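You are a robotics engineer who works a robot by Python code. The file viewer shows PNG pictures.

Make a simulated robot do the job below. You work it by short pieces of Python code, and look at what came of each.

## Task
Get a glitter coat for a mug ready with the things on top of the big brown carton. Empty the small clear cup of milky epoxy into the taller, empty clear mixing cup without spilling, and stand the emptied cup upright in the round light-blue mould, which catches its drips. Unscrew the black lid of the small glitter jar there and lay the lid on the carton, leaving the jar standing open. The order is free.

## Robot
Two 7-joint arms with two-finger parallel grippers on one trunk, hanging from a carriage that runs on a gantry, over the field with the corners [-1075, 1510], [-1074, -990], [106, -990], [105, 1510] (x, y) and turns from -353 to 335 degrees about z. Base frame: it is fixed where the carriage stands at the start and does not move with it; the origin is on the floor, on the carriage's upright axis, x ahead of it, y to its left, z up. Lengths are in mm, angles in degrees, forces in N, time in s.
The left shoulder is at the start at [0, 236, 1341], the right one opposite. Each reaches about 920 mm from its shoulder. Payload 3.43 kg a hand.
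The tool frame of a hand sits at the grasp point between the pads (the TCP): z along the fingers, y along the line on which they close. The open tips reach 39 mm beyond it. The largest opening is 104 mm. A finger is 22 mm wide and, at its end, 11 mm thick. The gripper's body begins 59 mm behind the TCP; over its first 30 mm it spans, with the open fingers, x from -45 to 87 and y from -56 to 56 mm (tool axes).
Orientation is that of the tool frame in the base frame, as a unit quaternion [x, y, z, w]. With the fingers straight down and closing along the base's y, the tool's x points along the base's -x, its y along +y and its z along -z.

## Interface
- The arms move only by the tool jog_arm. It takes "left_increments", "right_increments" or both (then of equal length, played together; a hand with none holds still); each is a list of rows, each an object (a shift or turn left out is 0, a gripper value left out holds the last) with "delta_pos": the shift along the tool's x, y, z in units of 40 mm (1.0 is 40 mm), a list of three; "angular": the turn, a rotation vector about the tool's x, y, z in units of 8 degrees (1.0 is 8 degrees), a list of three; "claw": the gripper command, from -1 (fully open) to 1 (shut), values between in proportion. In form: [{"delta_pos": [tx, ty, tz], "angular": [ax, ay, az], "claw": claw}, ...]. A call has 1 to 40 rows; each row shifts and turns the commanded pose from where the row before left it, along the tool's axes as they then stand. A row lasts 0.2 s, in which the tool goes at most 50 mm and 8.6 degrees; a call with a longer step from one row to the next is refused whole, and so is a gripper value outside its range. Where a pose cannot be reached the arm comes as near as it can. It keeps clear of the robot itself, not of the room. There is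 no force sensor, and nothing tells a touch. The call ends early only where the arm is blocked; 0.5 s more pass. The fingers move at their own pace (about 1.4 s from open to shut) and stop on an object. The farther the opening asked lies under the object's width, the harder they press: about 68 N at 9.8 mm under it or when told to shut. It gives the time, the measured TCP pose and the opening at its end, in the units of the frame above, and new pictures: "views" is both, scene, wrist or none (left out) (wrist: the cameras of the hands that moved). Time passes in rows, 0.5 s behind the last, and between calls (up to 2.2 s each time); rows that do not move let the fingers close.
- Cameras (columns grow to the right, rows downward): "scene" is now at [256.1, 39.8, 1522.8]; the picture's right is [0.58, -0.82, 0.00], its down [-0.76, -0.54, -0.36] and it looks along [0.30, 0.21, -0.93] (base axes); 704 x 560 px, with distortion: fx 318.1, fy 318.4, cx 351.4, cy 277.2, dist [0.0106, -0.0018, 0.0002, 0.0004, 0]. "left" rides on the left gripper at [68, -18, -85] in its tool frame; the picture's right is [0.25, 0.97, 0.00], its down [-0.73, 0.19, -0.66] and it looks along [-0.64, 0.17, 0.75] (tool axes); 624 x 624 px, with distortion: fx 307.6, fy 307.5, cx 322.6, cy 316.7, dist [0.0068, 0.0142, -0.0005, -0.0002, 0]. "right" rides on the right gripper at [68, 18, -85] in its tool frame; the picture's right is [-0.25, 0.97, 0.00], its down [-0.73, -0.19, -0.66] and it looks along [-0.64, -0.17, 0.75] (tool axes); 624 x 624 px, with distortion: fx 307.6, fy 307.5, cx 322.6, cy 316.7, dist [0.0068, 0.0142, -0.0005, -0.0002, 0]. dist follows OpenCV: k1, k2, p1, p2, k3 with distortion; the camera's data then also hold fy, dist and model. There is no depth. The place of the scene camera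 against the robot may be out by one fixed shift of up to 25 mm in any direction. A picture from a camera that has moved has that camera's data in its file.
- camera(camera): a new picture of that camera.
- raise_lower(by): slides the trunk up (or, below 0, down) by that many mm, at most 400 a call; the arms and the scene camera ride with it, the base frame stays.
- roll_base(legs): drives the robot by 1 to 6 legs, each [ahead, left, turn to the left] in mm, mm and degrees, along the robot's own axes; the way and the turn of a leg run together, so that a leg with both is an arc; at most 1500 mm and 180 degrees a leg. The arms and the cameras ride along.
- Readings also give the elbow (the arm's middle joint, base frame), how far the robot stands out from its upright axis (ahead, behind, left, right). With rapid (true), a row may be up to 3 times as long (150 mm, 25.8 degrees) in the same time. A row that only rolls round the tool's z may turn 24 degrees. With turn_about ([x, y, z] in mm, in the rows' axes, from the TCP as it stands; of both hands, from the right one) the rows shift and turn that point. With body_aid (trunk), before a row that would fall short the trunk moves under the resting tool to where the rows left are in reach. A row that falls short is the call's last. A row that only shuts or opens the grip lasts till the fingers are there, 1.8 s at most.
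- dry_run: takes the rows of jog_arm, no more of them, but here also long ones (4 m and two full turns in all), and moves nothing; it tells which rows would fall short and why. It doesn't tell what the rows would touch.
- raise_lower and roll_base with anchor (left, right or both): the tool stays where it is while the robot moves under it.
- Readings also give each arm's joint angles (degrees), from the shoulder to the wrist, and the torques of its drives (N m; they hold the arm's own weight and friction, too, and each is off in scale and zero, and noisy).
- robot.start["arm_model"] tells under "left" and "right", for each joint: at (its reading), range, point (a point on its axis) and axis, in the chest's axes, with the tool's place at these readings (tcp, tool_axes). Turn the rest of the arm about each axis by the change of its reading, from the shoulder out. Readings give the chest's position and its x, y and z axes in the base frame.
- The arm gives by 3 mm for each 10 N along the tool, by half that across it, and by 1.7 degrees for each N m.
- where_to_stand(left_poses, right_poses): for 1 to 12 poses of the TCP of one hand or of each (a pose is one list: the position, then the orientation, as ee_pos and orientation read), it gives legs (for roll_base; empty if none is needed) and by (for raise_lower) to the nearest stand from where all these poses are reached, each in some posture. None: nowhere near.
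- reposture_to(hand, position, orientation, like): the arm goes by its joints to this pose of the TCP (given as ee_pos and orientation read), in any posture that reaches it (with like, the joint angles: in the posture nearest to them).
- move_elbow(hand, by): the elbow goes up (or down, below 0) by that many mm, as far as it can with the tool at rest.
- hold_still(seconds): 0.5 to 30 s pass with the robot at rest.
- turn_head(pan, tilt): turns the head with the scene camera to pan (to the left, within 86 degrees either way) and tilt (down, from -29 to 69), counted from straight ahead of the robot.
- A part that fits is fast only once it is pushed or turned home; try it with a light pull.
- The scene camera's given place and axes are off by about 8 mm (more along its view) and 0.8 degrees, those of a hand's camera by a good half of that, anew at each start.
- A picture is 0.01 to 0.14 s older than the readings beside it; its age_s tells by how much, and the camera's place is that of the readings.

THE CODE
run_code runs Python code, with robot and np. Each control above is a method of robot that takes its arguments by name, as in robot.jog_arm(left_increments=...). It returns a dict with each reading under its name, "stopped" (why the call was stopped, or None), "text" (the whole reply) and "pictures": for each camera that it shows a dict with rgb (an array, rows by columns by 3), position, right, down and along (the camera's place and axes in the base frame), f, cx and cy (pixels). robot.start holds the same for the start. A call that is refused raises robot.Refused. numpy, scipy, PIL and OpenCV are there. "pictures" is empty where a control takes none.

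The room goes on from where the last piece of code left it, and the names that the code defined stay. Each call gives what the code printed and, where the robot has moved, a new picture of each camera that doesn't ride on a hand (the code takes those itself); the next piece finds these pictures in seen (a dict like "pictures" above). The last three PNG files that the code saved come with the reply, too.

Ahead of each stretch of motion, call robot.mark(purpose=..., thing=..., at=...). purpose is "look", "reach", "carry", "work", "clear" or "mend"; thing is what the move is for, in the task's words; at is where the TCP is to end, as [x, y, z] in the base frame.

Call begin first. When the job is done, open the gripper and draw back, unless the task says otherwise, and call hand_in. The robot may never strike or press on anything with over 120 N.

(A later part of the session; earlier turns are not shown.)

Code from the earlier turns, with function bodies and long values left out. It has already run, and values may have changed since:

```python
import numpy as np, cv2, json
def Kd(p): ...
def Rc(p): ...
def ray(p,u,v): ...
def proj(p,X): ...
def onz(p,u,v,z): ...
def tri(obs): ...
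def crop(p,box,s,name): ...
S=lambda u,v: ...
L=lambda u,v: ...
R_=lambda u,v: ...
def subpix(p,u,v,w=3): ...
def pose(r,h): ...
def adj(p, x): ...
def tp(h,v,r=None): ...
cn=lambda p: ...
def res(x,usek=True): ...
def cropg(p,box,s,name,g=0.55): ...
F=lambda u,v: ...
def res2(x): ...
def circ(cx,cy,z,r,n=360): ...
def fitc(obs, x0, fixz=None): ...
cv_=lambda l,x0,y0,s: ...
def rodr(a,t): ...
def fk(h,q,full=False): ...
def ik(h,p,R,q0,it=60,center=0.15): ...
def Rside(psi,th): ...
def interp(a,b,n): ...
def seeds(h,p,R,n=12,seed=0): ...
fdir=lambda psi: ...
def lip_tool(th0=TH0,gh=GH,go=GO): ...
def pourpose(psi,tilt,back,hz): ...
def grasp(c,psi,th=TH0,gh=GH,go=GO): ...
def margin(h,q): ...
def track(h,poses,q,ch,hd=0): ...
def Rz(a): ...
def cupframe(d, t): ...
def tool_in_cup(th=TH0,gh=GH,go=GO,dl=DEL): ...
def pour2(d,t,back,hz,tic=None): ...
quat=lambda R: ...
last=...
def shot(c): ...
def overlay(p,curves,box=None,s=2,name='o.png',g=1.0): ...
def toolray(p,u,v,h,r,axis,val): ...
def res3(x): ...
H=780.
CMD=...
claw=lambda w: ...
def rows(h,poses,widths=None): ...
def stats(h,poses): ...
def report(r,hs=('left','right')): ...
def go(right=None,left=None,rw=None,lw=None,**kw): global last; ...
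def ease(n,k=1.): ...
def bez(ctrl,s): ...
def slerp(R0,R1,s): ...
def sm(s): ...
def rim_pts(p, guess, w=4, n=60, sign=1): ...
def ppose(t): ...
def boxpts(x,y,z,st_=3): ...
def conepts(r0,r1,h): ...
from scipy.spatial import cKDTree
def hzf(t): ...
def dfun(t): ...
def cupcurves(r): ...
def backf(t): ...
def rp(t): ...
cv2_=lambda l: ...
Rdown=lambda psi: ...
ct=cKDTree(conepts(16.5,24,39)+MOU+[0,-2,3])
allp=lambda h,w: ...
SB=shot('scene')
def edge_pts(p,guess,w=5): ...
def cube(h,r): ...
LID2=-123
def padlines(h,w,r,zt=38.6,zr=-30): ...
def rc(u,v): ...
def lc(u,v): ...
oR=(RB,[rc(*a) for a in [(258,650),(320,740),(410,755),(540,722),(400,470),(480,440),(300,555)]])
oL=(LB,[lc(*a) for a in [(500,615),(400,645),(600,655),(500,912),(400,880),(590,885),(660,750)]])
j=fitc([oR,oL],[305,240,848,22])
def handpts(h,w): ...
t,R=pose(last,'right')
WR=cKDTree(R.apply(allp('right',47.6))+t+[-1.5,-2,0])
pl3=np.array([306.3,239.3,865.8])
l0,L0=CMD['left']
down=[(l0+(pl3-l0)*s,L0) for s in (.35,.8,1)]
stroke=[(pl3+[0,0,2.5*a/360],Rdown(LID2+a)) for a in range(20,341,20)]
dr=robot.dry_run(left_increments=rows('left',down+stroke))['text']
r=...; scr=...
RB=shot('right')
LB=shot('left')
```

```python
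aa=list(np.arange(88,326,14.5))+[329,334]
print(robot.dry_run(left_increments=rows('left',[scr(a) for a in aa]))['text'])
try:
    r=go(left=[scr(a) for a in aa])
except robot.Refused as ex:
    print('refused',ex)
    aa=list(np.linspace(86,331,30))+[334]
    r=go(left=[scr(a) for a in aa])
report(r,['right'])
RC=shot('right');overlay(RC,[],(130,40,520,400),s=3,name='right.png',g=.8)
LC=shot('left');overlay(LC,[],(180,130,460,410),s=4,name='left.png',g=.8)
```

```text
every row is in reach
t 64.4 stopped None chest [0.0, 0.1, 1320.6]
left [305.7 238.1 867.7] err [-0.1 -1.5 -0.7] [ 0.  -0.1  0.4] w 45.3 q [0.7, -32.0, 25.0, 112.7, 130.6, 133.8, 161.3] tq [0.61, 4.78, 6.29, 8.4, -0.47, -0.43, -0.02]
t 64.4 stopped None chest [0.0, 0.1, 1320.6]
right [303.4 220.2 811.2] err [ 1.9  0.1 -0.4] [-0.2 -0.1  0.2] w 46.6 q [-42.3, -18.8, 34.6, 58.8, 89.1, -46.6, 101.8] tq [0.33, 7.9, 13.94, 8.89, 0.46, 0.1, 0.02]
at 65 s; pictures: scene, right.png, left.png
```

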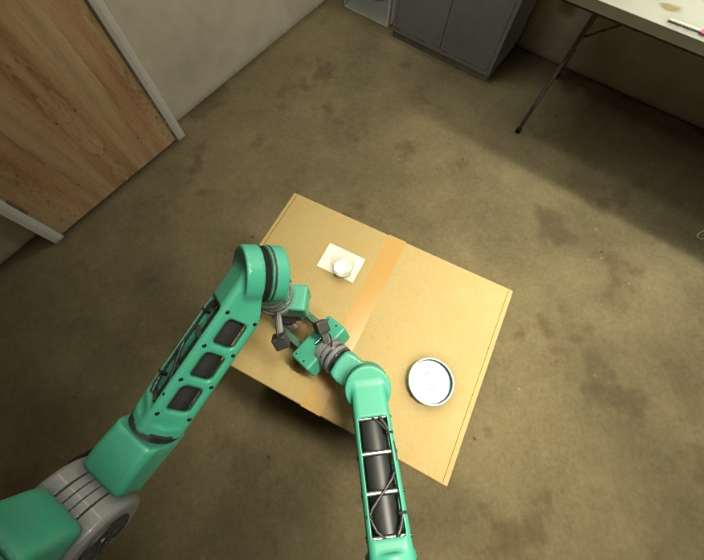

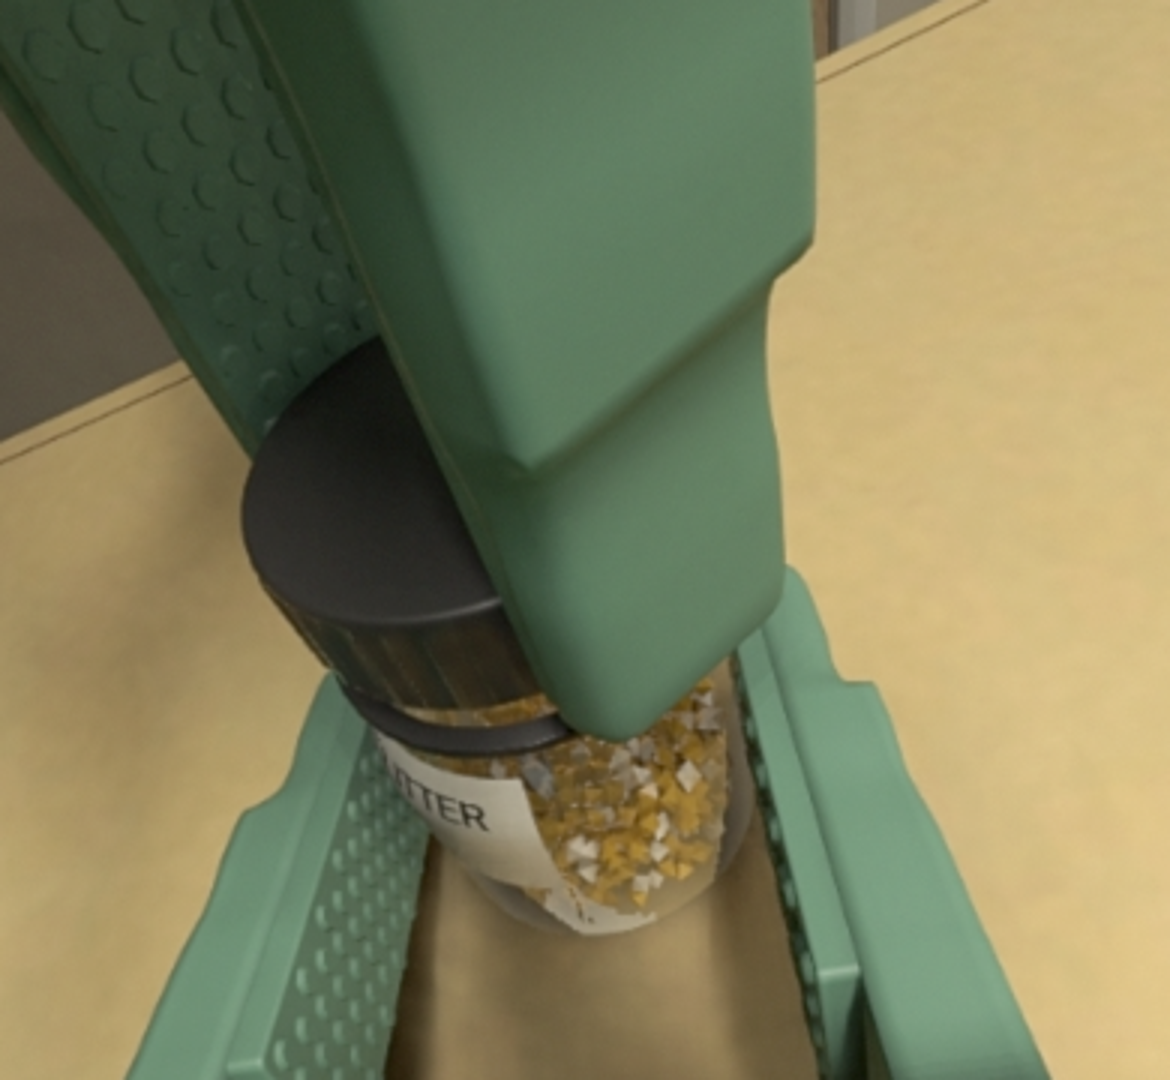

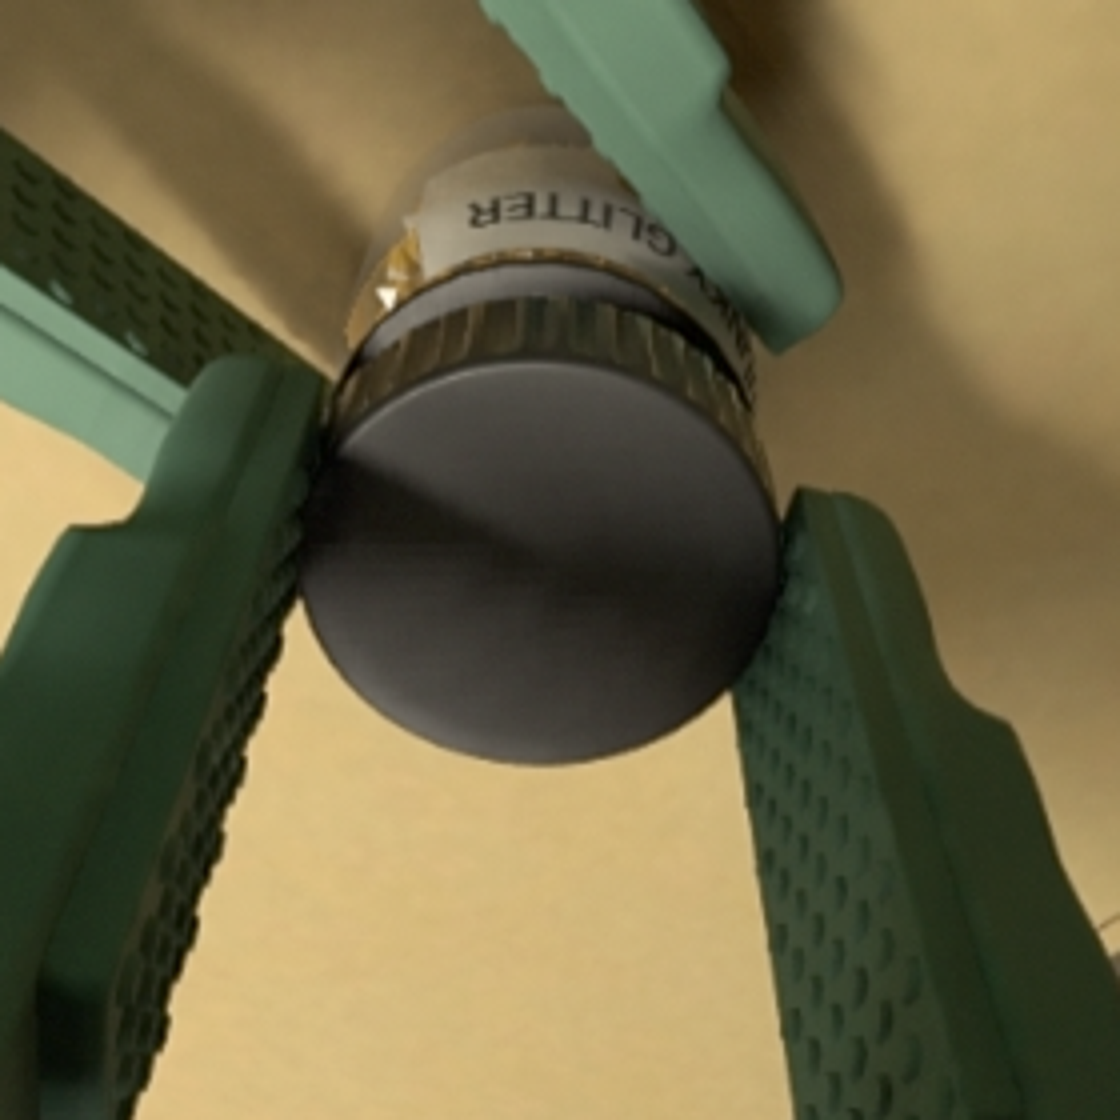

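```python
l0,L0=CMD['left']
r=go(left=[(l0+[0,0,2],Rdown(LID2+337)),(l0+[0,0,5],Rdown(LID2+339))]);report(r,['right'])
RD=shot('right');overlay(RD,[],(130,40,520,400),s=3,name='right.png',g=.8)
LD=shot('left');overlay(LD,[],(180,130,460,410),s=4,name='left.png',g=.8)
```

```text
t 68.2 stopped None chest [-0.1, 0.1, 1320.6]
left [304.7 239.6 873.1] err [-1.1 -0.  -0.3] [-0.2 -0.1  0.3] w 45.3 q [0.6, -32.0, 25.1, 113.3, 129.6, 135.1, 165.2] tq [0.66, 5.24, 6.71, 8.59, 0.1, -0.07, -0.06]
t 68.2 stopped None chest [-0.1, 0.1, 1320.6]
right [302.5 219.8 811.5] err [ 1.  -0.3 -0.1] [ 0.1 -0.1  0.1] w 46.6 q [-42.2, -18.9, 34.5, 59.0, 89.4, -46.7, 101.6] tq [0.52, 9.28, 14.66, 9.15, 0.53, 0.27, -0.22]
at 68 s; pictures: scene, right.png, left.png
```

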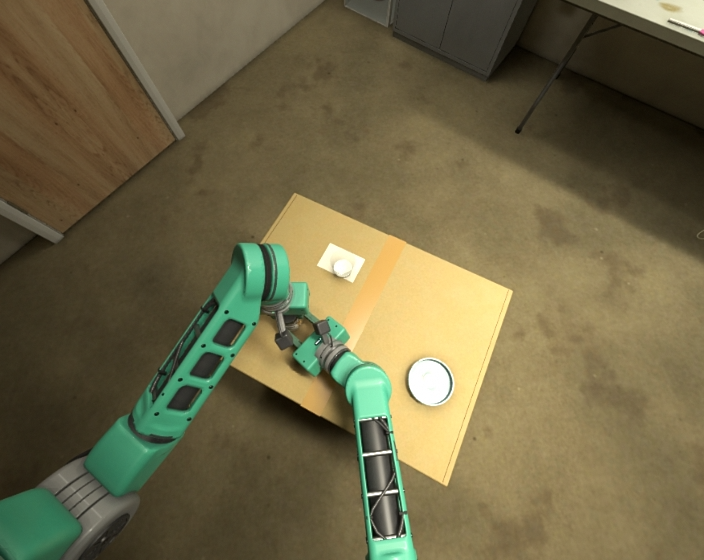

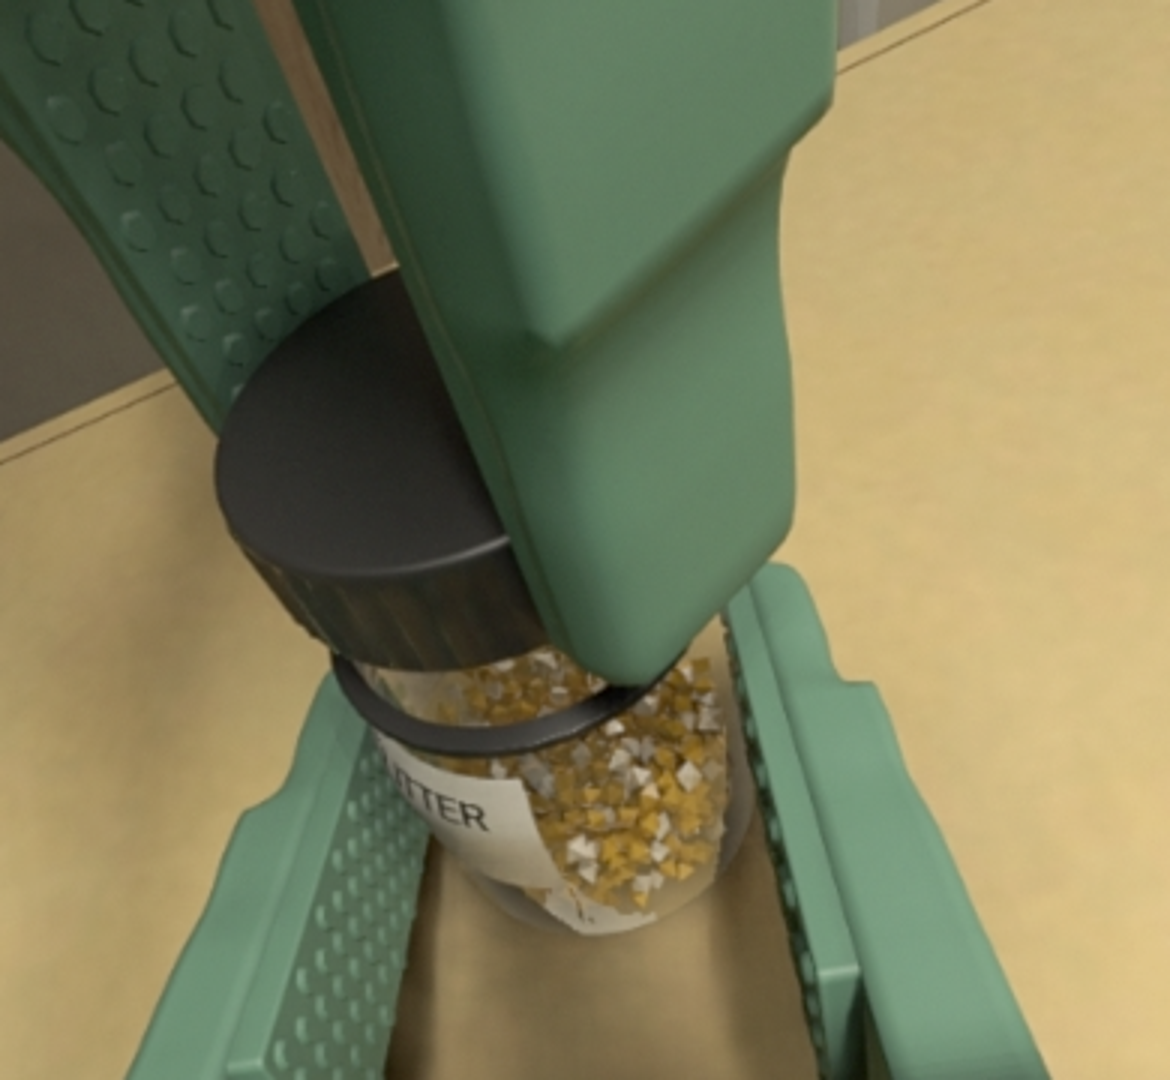

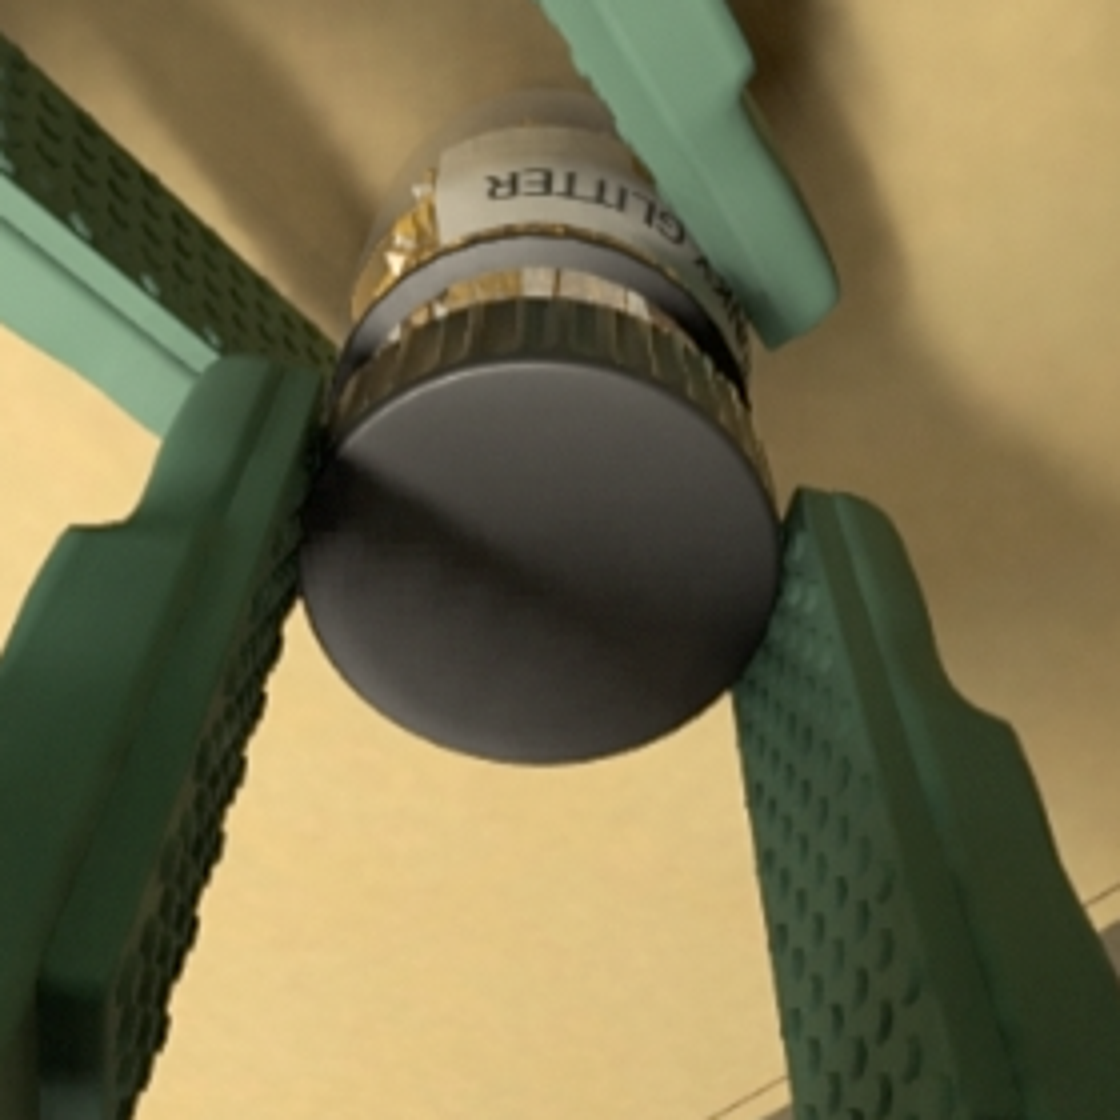

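```python
l0,L0=CMD['left'];pe=np.array([312,335,810.8])
lpath=[(bez([l0,l0+[0,0,45],l0+[2,35,45],pe+[0,8,95],pe+[0,0,40],pe],s),Rdown(LID2+339-6*s)) for s in ease(15)]
print(stats('left',lpath))
lid=np.r_[circ(0,0,30,23,40),circ(0,0,17,23,40)];jo=cKDTree(conepts(24,24,66)+[304.5,240,H])
print([(round(jo.query(np.r_[lid,allp('left',45)]@R.T+p)[0].min()),round(WR.query(np.r_[lid,allp('left',45)]@R.T+p)[0].min())) for p,R in lpath])
print([p.round().tolist() for p,R in lpath])
dr=robot.dry_run(left_increments=rows('left',lpath))['text'];print(dr)
if dr.startswith('every'):
    robot.mark(purpose='carry',thing='black lid onto the carton',at=pe.round(1).tolist())
    r=go(left=lpath)
    RD=shot('right');overlay(RD,[],(130,0,520,400),s=3,name='right.png',g=.8)
    LD=shot('left');overlay(LD,[],(130,60,500,430),s=3,name='left.png',g=.8)
```

```text
(15, np.float64(18.6), np.float64(0.6))
[(0, 21), (7, 25), (16, 32), (25, 40), (30, 51), (31, 62), (28, 64), (23, 61), (26, 58), (32, 54), (33, 53), (34, 51), (34, 48), (30, 48), (27, 48)]
[[306.0, 240.0, 876.0], [306.0, 240.0, 883.0], [306.0, 243.0, 892.0], [306.0, 250.0, 900.0], [307.0, 261.0, 906.0], [308.0, 276.0, 907.0], [309.0, 292.0, 903.0], [310.0, 309.0, 894.0], [311.0, 321.0, 881.0], [311.0, 330.0, 865.0], [312.0, 334.0, 848.0], [312.0, 335.0, 833.0], [312.0, 335.0, 821.0], [312.0, 335.0, 813.0], [312.0, 335.0, 811.0]]
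every row is in reach
t 71.7 stopped None chest [-0.2, 0.2, 1320.7]
left [311.2 334.7 810.7] err [-0.8 -0.3 -0.1] [0.2 0.1 0. ] w 45.3 q [17.4, -26.4, 20.5, 103.8, 138.1, 121.4, 150.9] tq [-0.57, 5.34, 6.17, 7.87, 0.16, -0.09, -0.06]
at 72 s; pictures: scene, right.png, left.png
```

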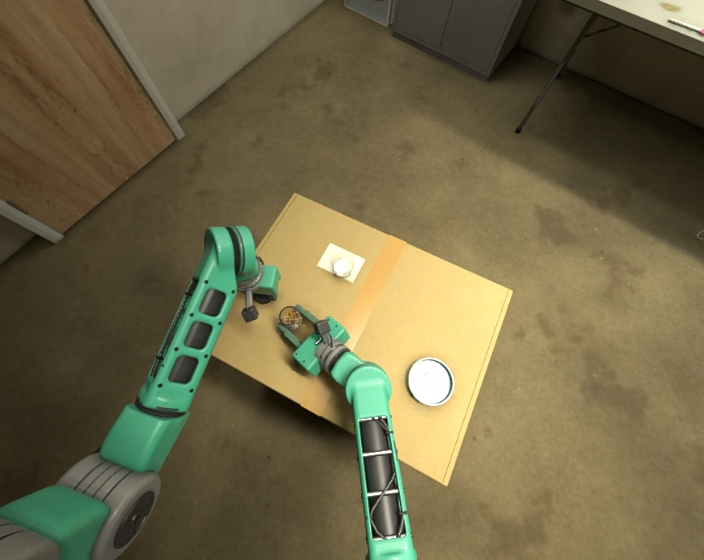

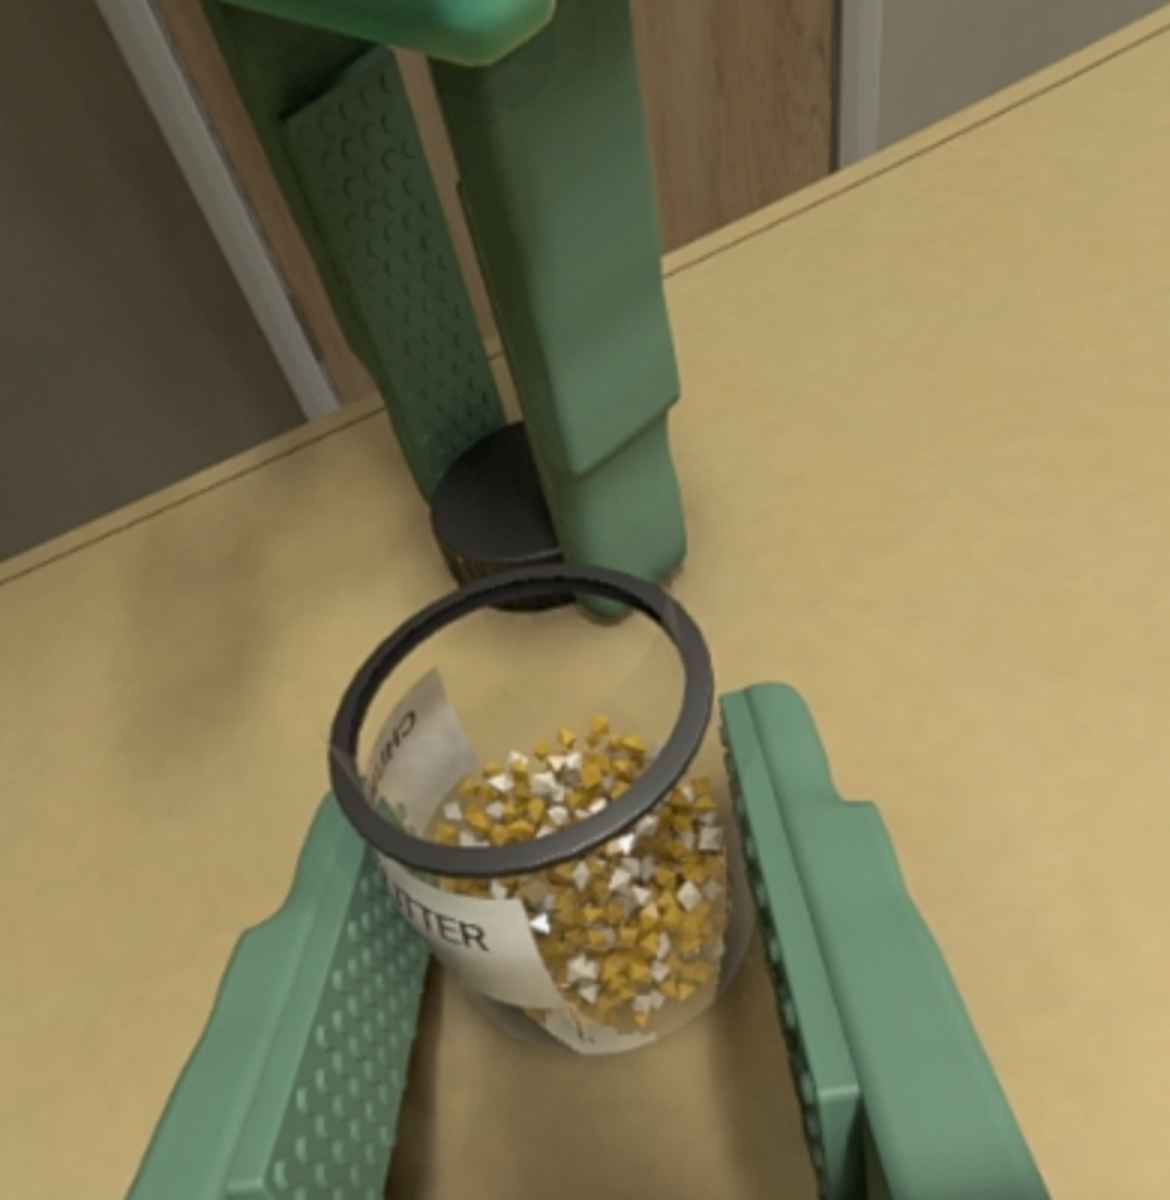

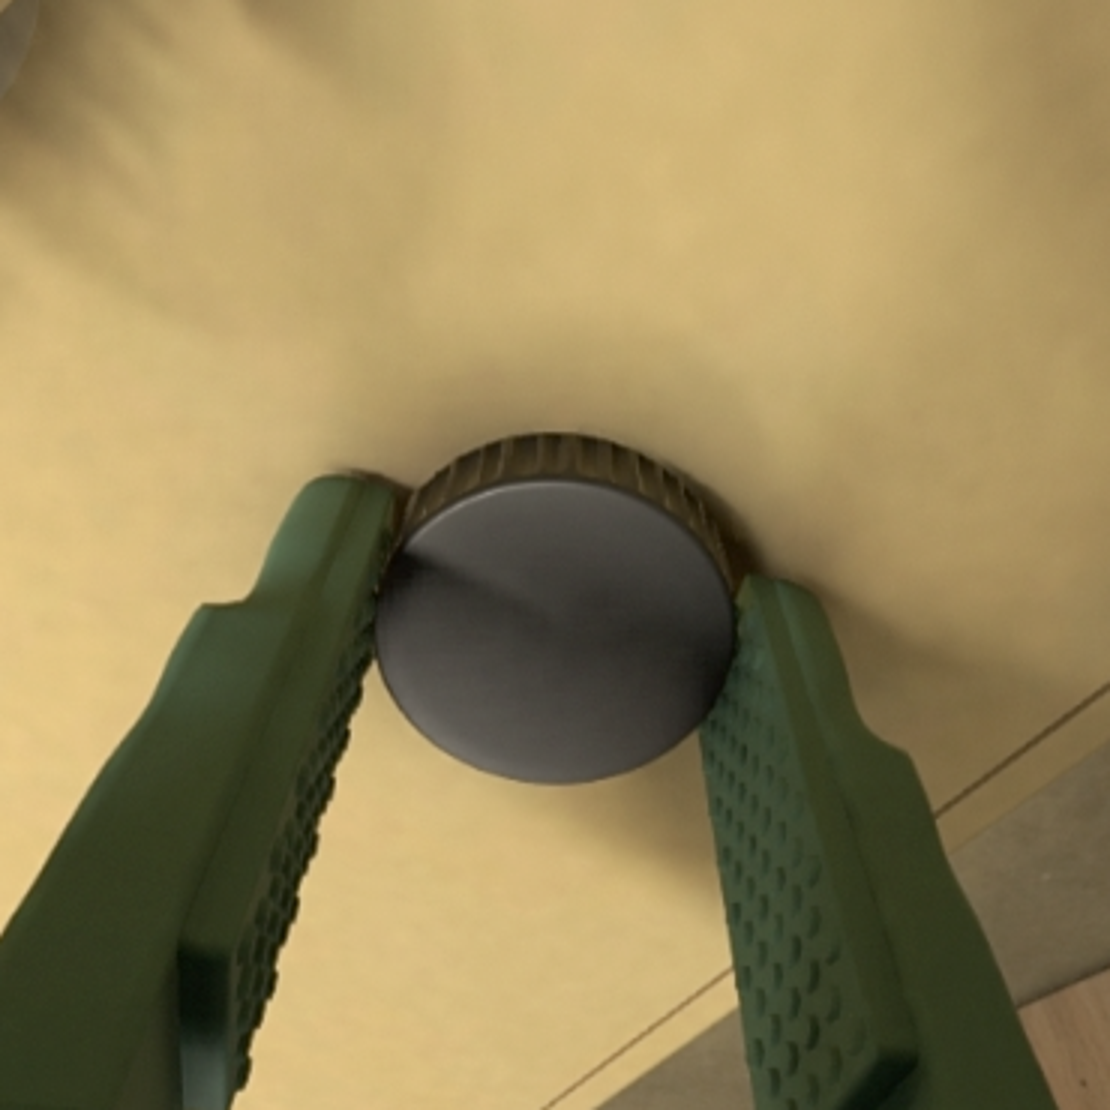

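```python
l0,L0=CMD['left'];p0,R0=CMD['right']
le=l0+[-10,25,170];re=p0-R0[:,2]*95+[0,-10,95]
n=11
lpath=[(bez([l0,l0+[0,0,70],le],s),L0) for s in ease(n)]
rpath=[(bez([p0,p0-R0[:,2]*80,re],s),R0) for s in ease(n)]
lw=[53]*3+[104]*(n-3);rw=[66]*4+[104]*(n-4)
print([(round(jo.query(allp('right',w)@R.T+p)[0].min()),round(ct.query(allp('right',w)@R.T+p)[0].min()),round(jo.query(allp('left',w2)@Rl.T+pl)[0].min())) for (p,R),w,(pl,Rl),w2 in zip(rpath,rw,lpath,lw)])
dr=robot.dry_run(left_increments=rows('left',lpath),right_increments=rows('right',rpath))['text'];print(dr)
if dr.startswith('every'):
    robot.mark(purpose='clear',thing='black lid and open glitter jar',at=le.round(1).tolist())
    r=go(left=[(l0,L0)]+lpath,right=[(p0,R0)]+rpath,lw=[53]+lw,rw=[66]+rw)
    RE=shot('right');overlay(RE,[],s=2,name='right.png',g=.9)
    LE=shot('left');overlay(LE,[],s=2,name='left.png',g=.9)
    SE=shot('scene');overlay(SE,[],(185,185,525,495),s=4,name='s.png',g=1.2)
```

```text
[(8, 67, 30), (8, 65, 32), (10, 66, 32), (18, 71, 21), (38, 76, 24), (50, 87, 30), (63, 103, 48), (77, 120, 68), (90, 136, 86), (100, 147, 99), (103, 152, 103)]
every row is in reach
t 77.3 stopped None chest [-0.3, 0.4, 1338.6]
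left [301.4 358.6 978.4] err [-0.6 -1.4 -2.4] [ 0.2 -0.2  0.1] w 104.0 q [22.2, -38.5, 50.5, 104.1, 112.9, 156.1, 120.8] tq [-0.28, 6.14, 7.84, 8.69, 0.02, 0.0, -0.01]
right [293.1 119.9 941.5] err [ 0.9 -1.5  2.5] [ 0.  -0.1 -0. ] w 103.5 q [-29.6, -38.8, 39.3, 89.5, 84.1, -66.7, 121.9] tq [1.05, 4.79, 14.13, 9.61, 0.7, 0.5, -0.09]
at 77 s; pictures: scene, right.png, left.png, s.png
```

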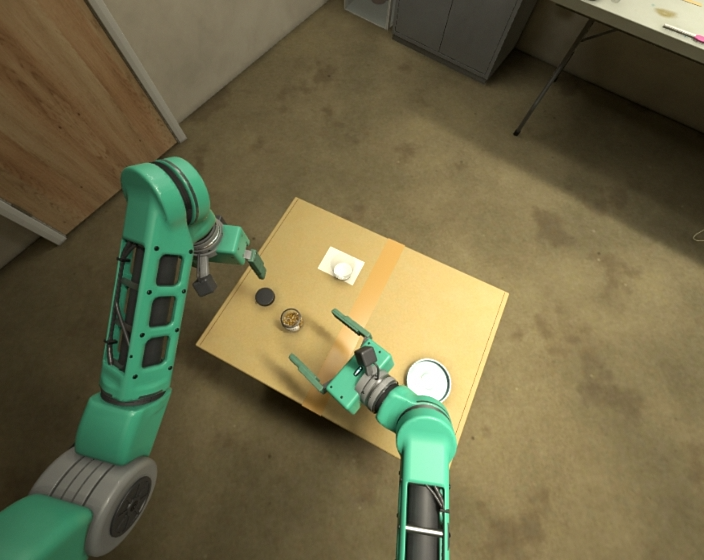

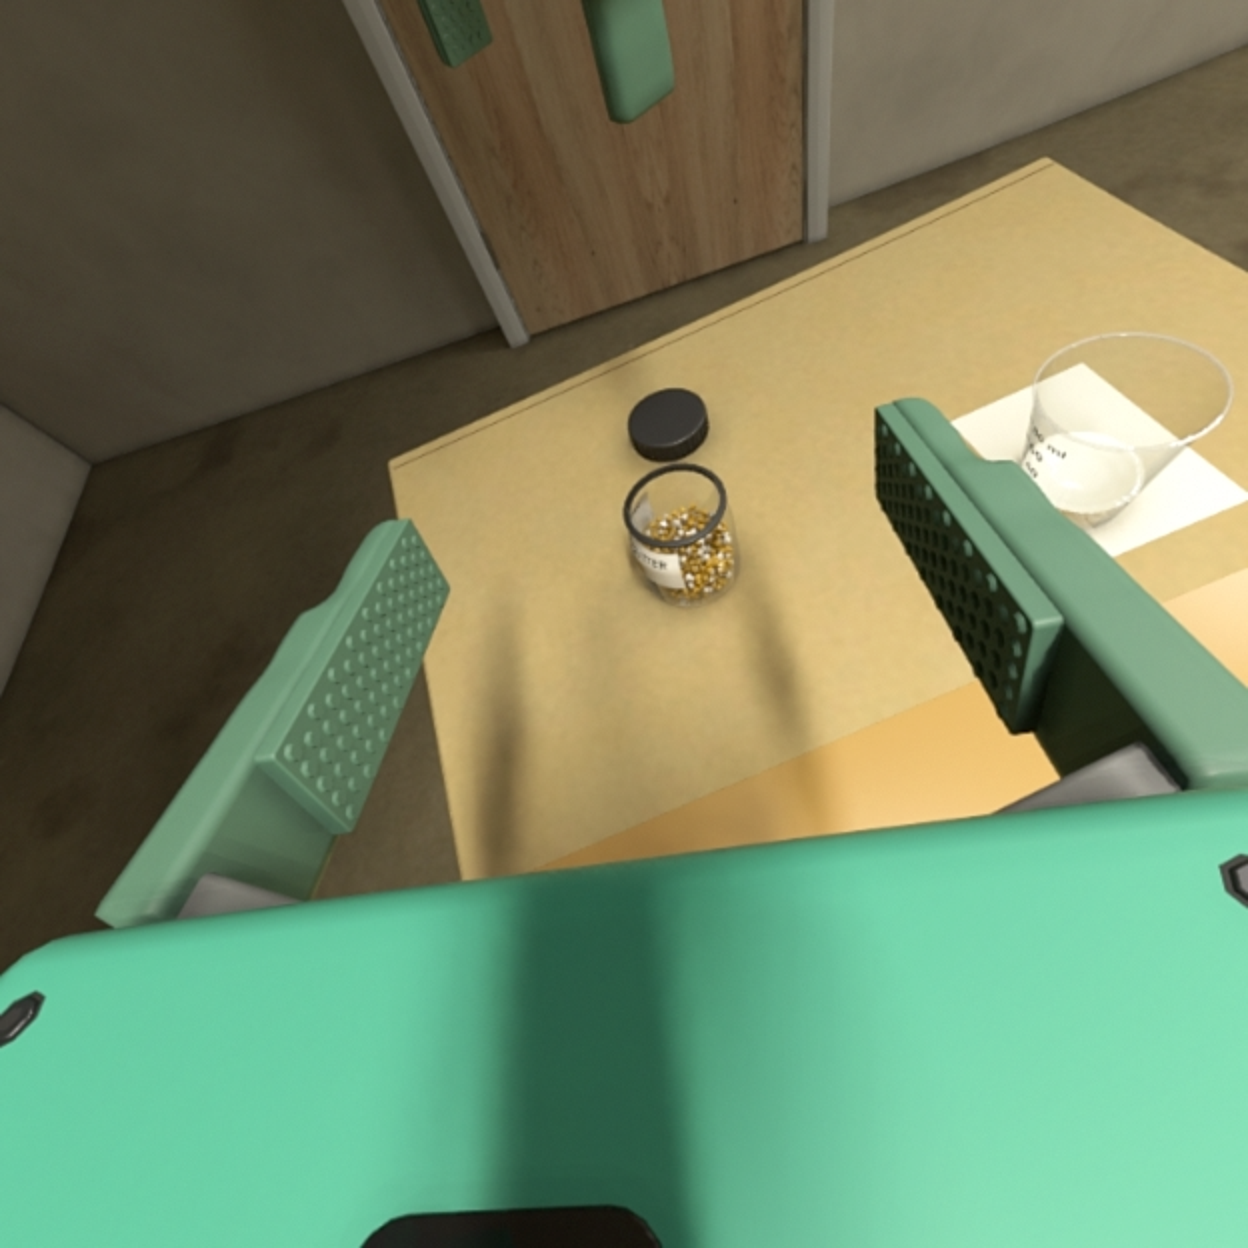

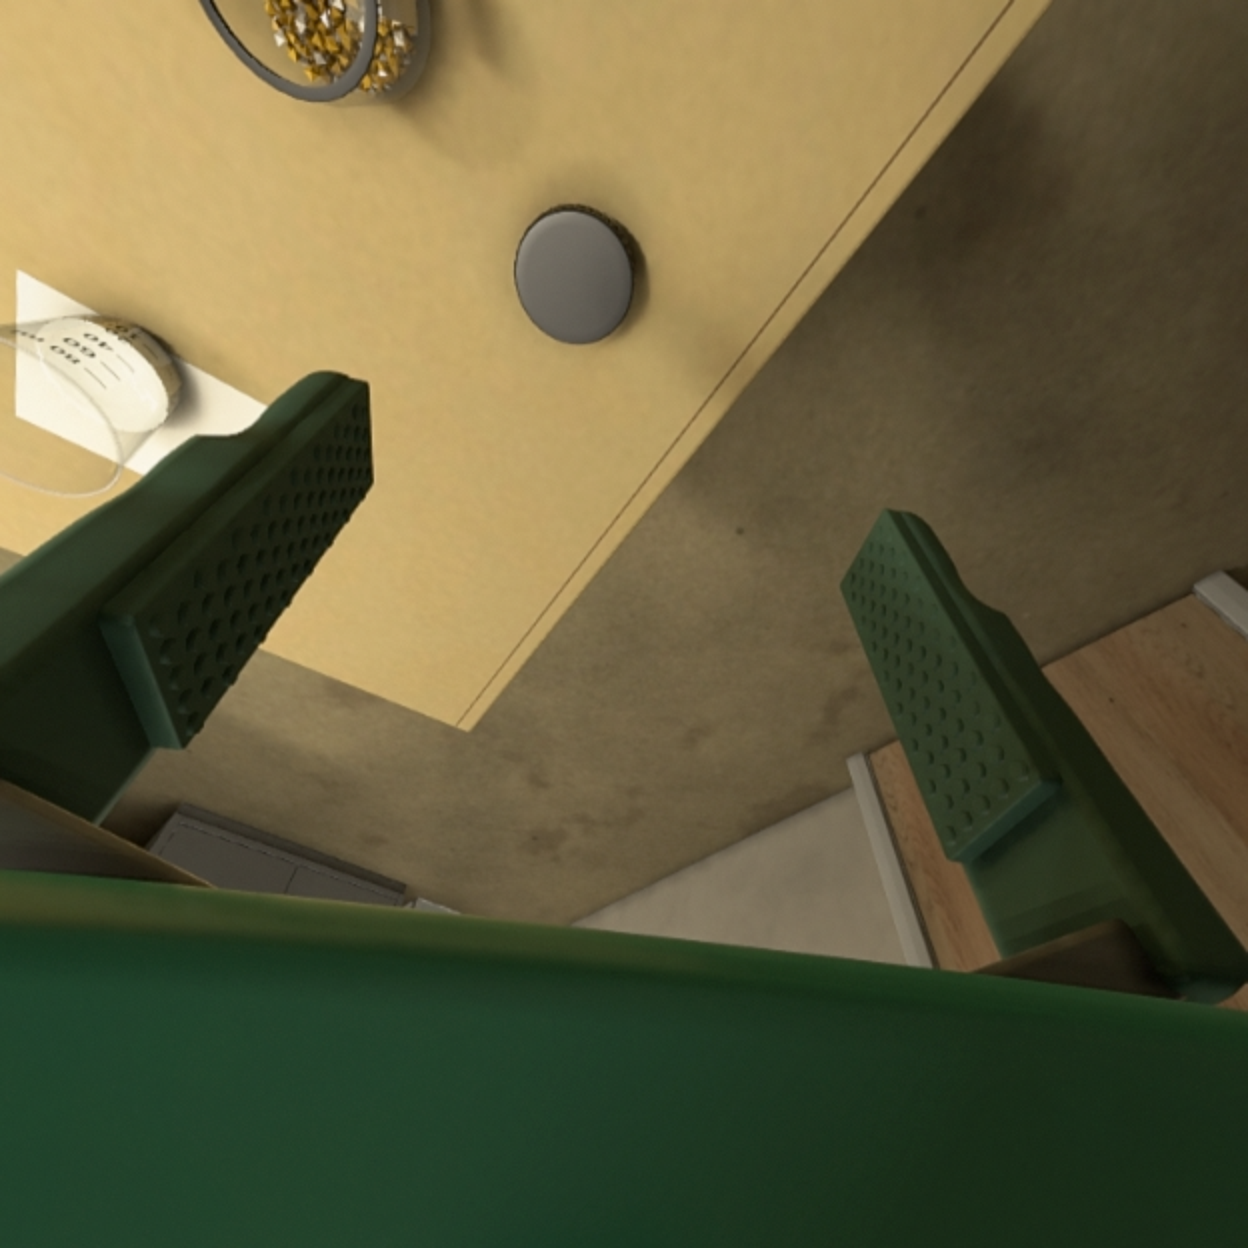

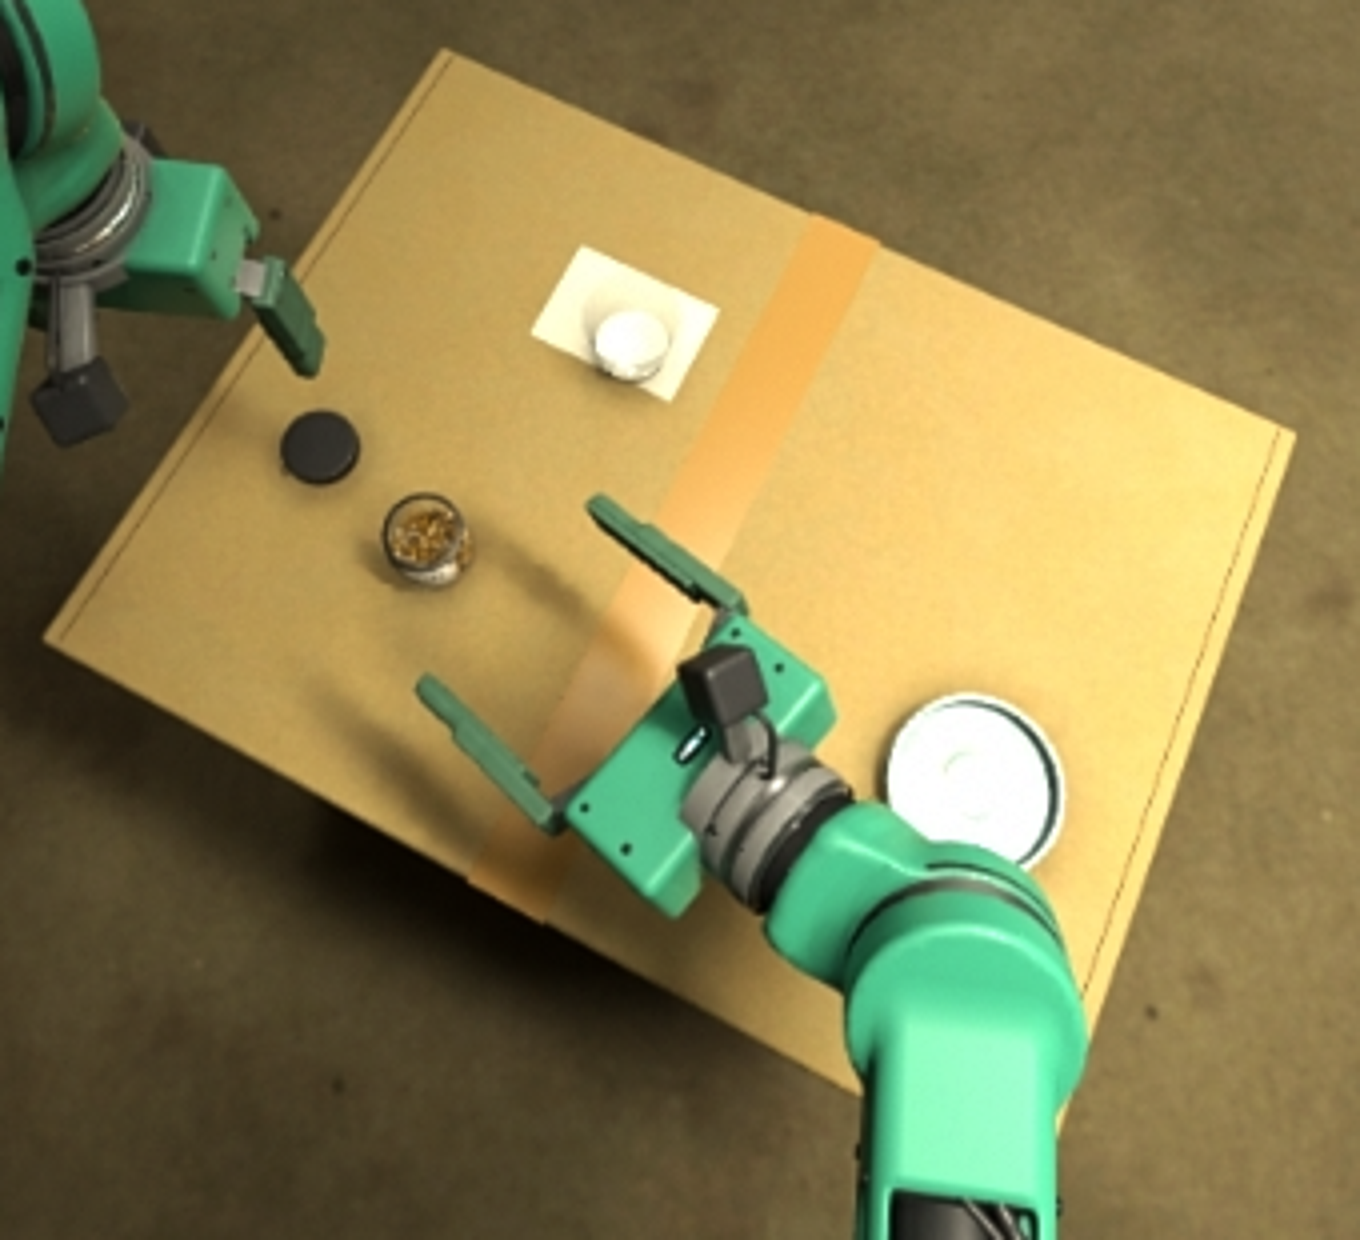

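```python
cm=[circ(377.5,-88,822.5,23.3,24),circ(377.5,-88,783,16,16)]
overlay(SE,cm,(398,350,460,412),s=14,name='a.png',g=7)
overlay(SB,cm,(398,350,460,412),s=14,name='b.png',g=7)
```

```text
at 77 s; pictures: a.png, b.png
```

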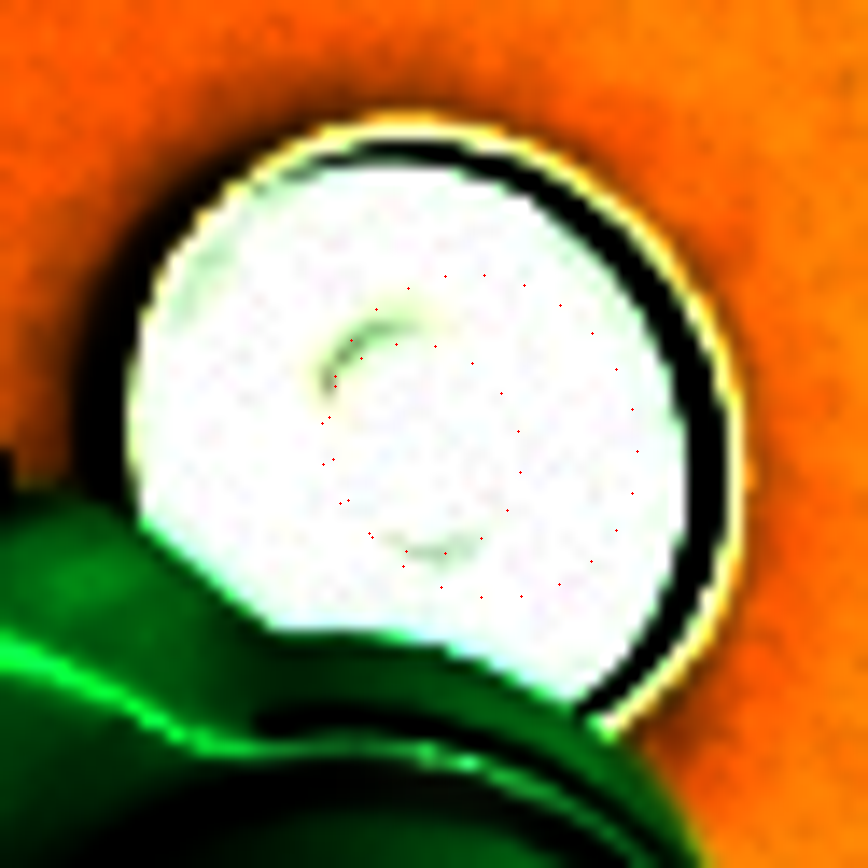

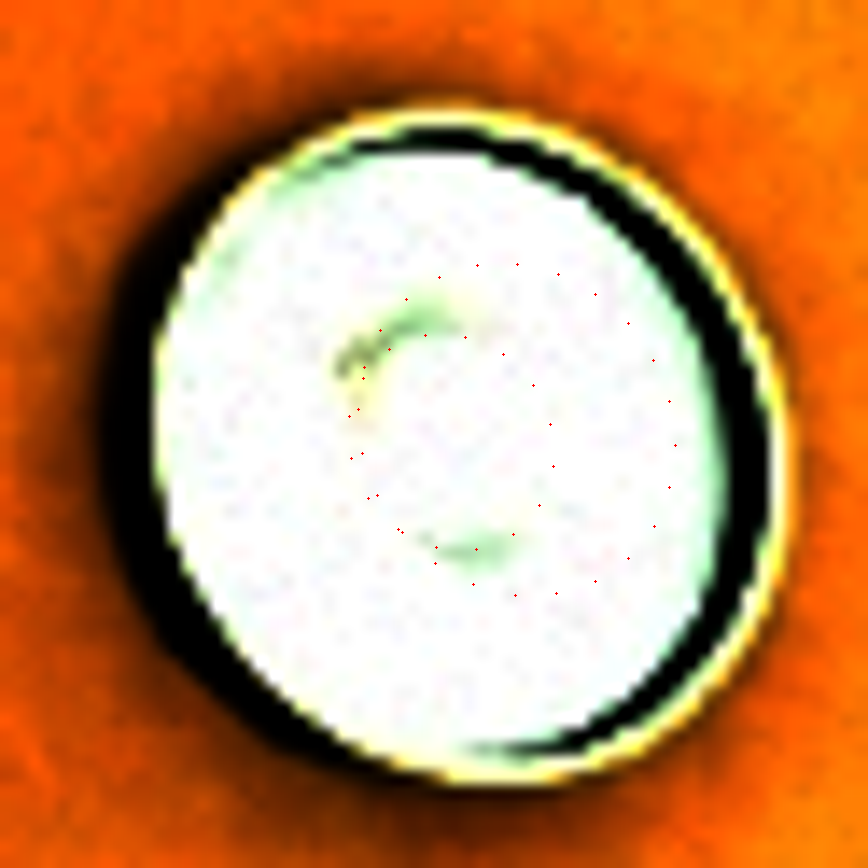

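Request:
hand_in()

```text
Handed in.
```

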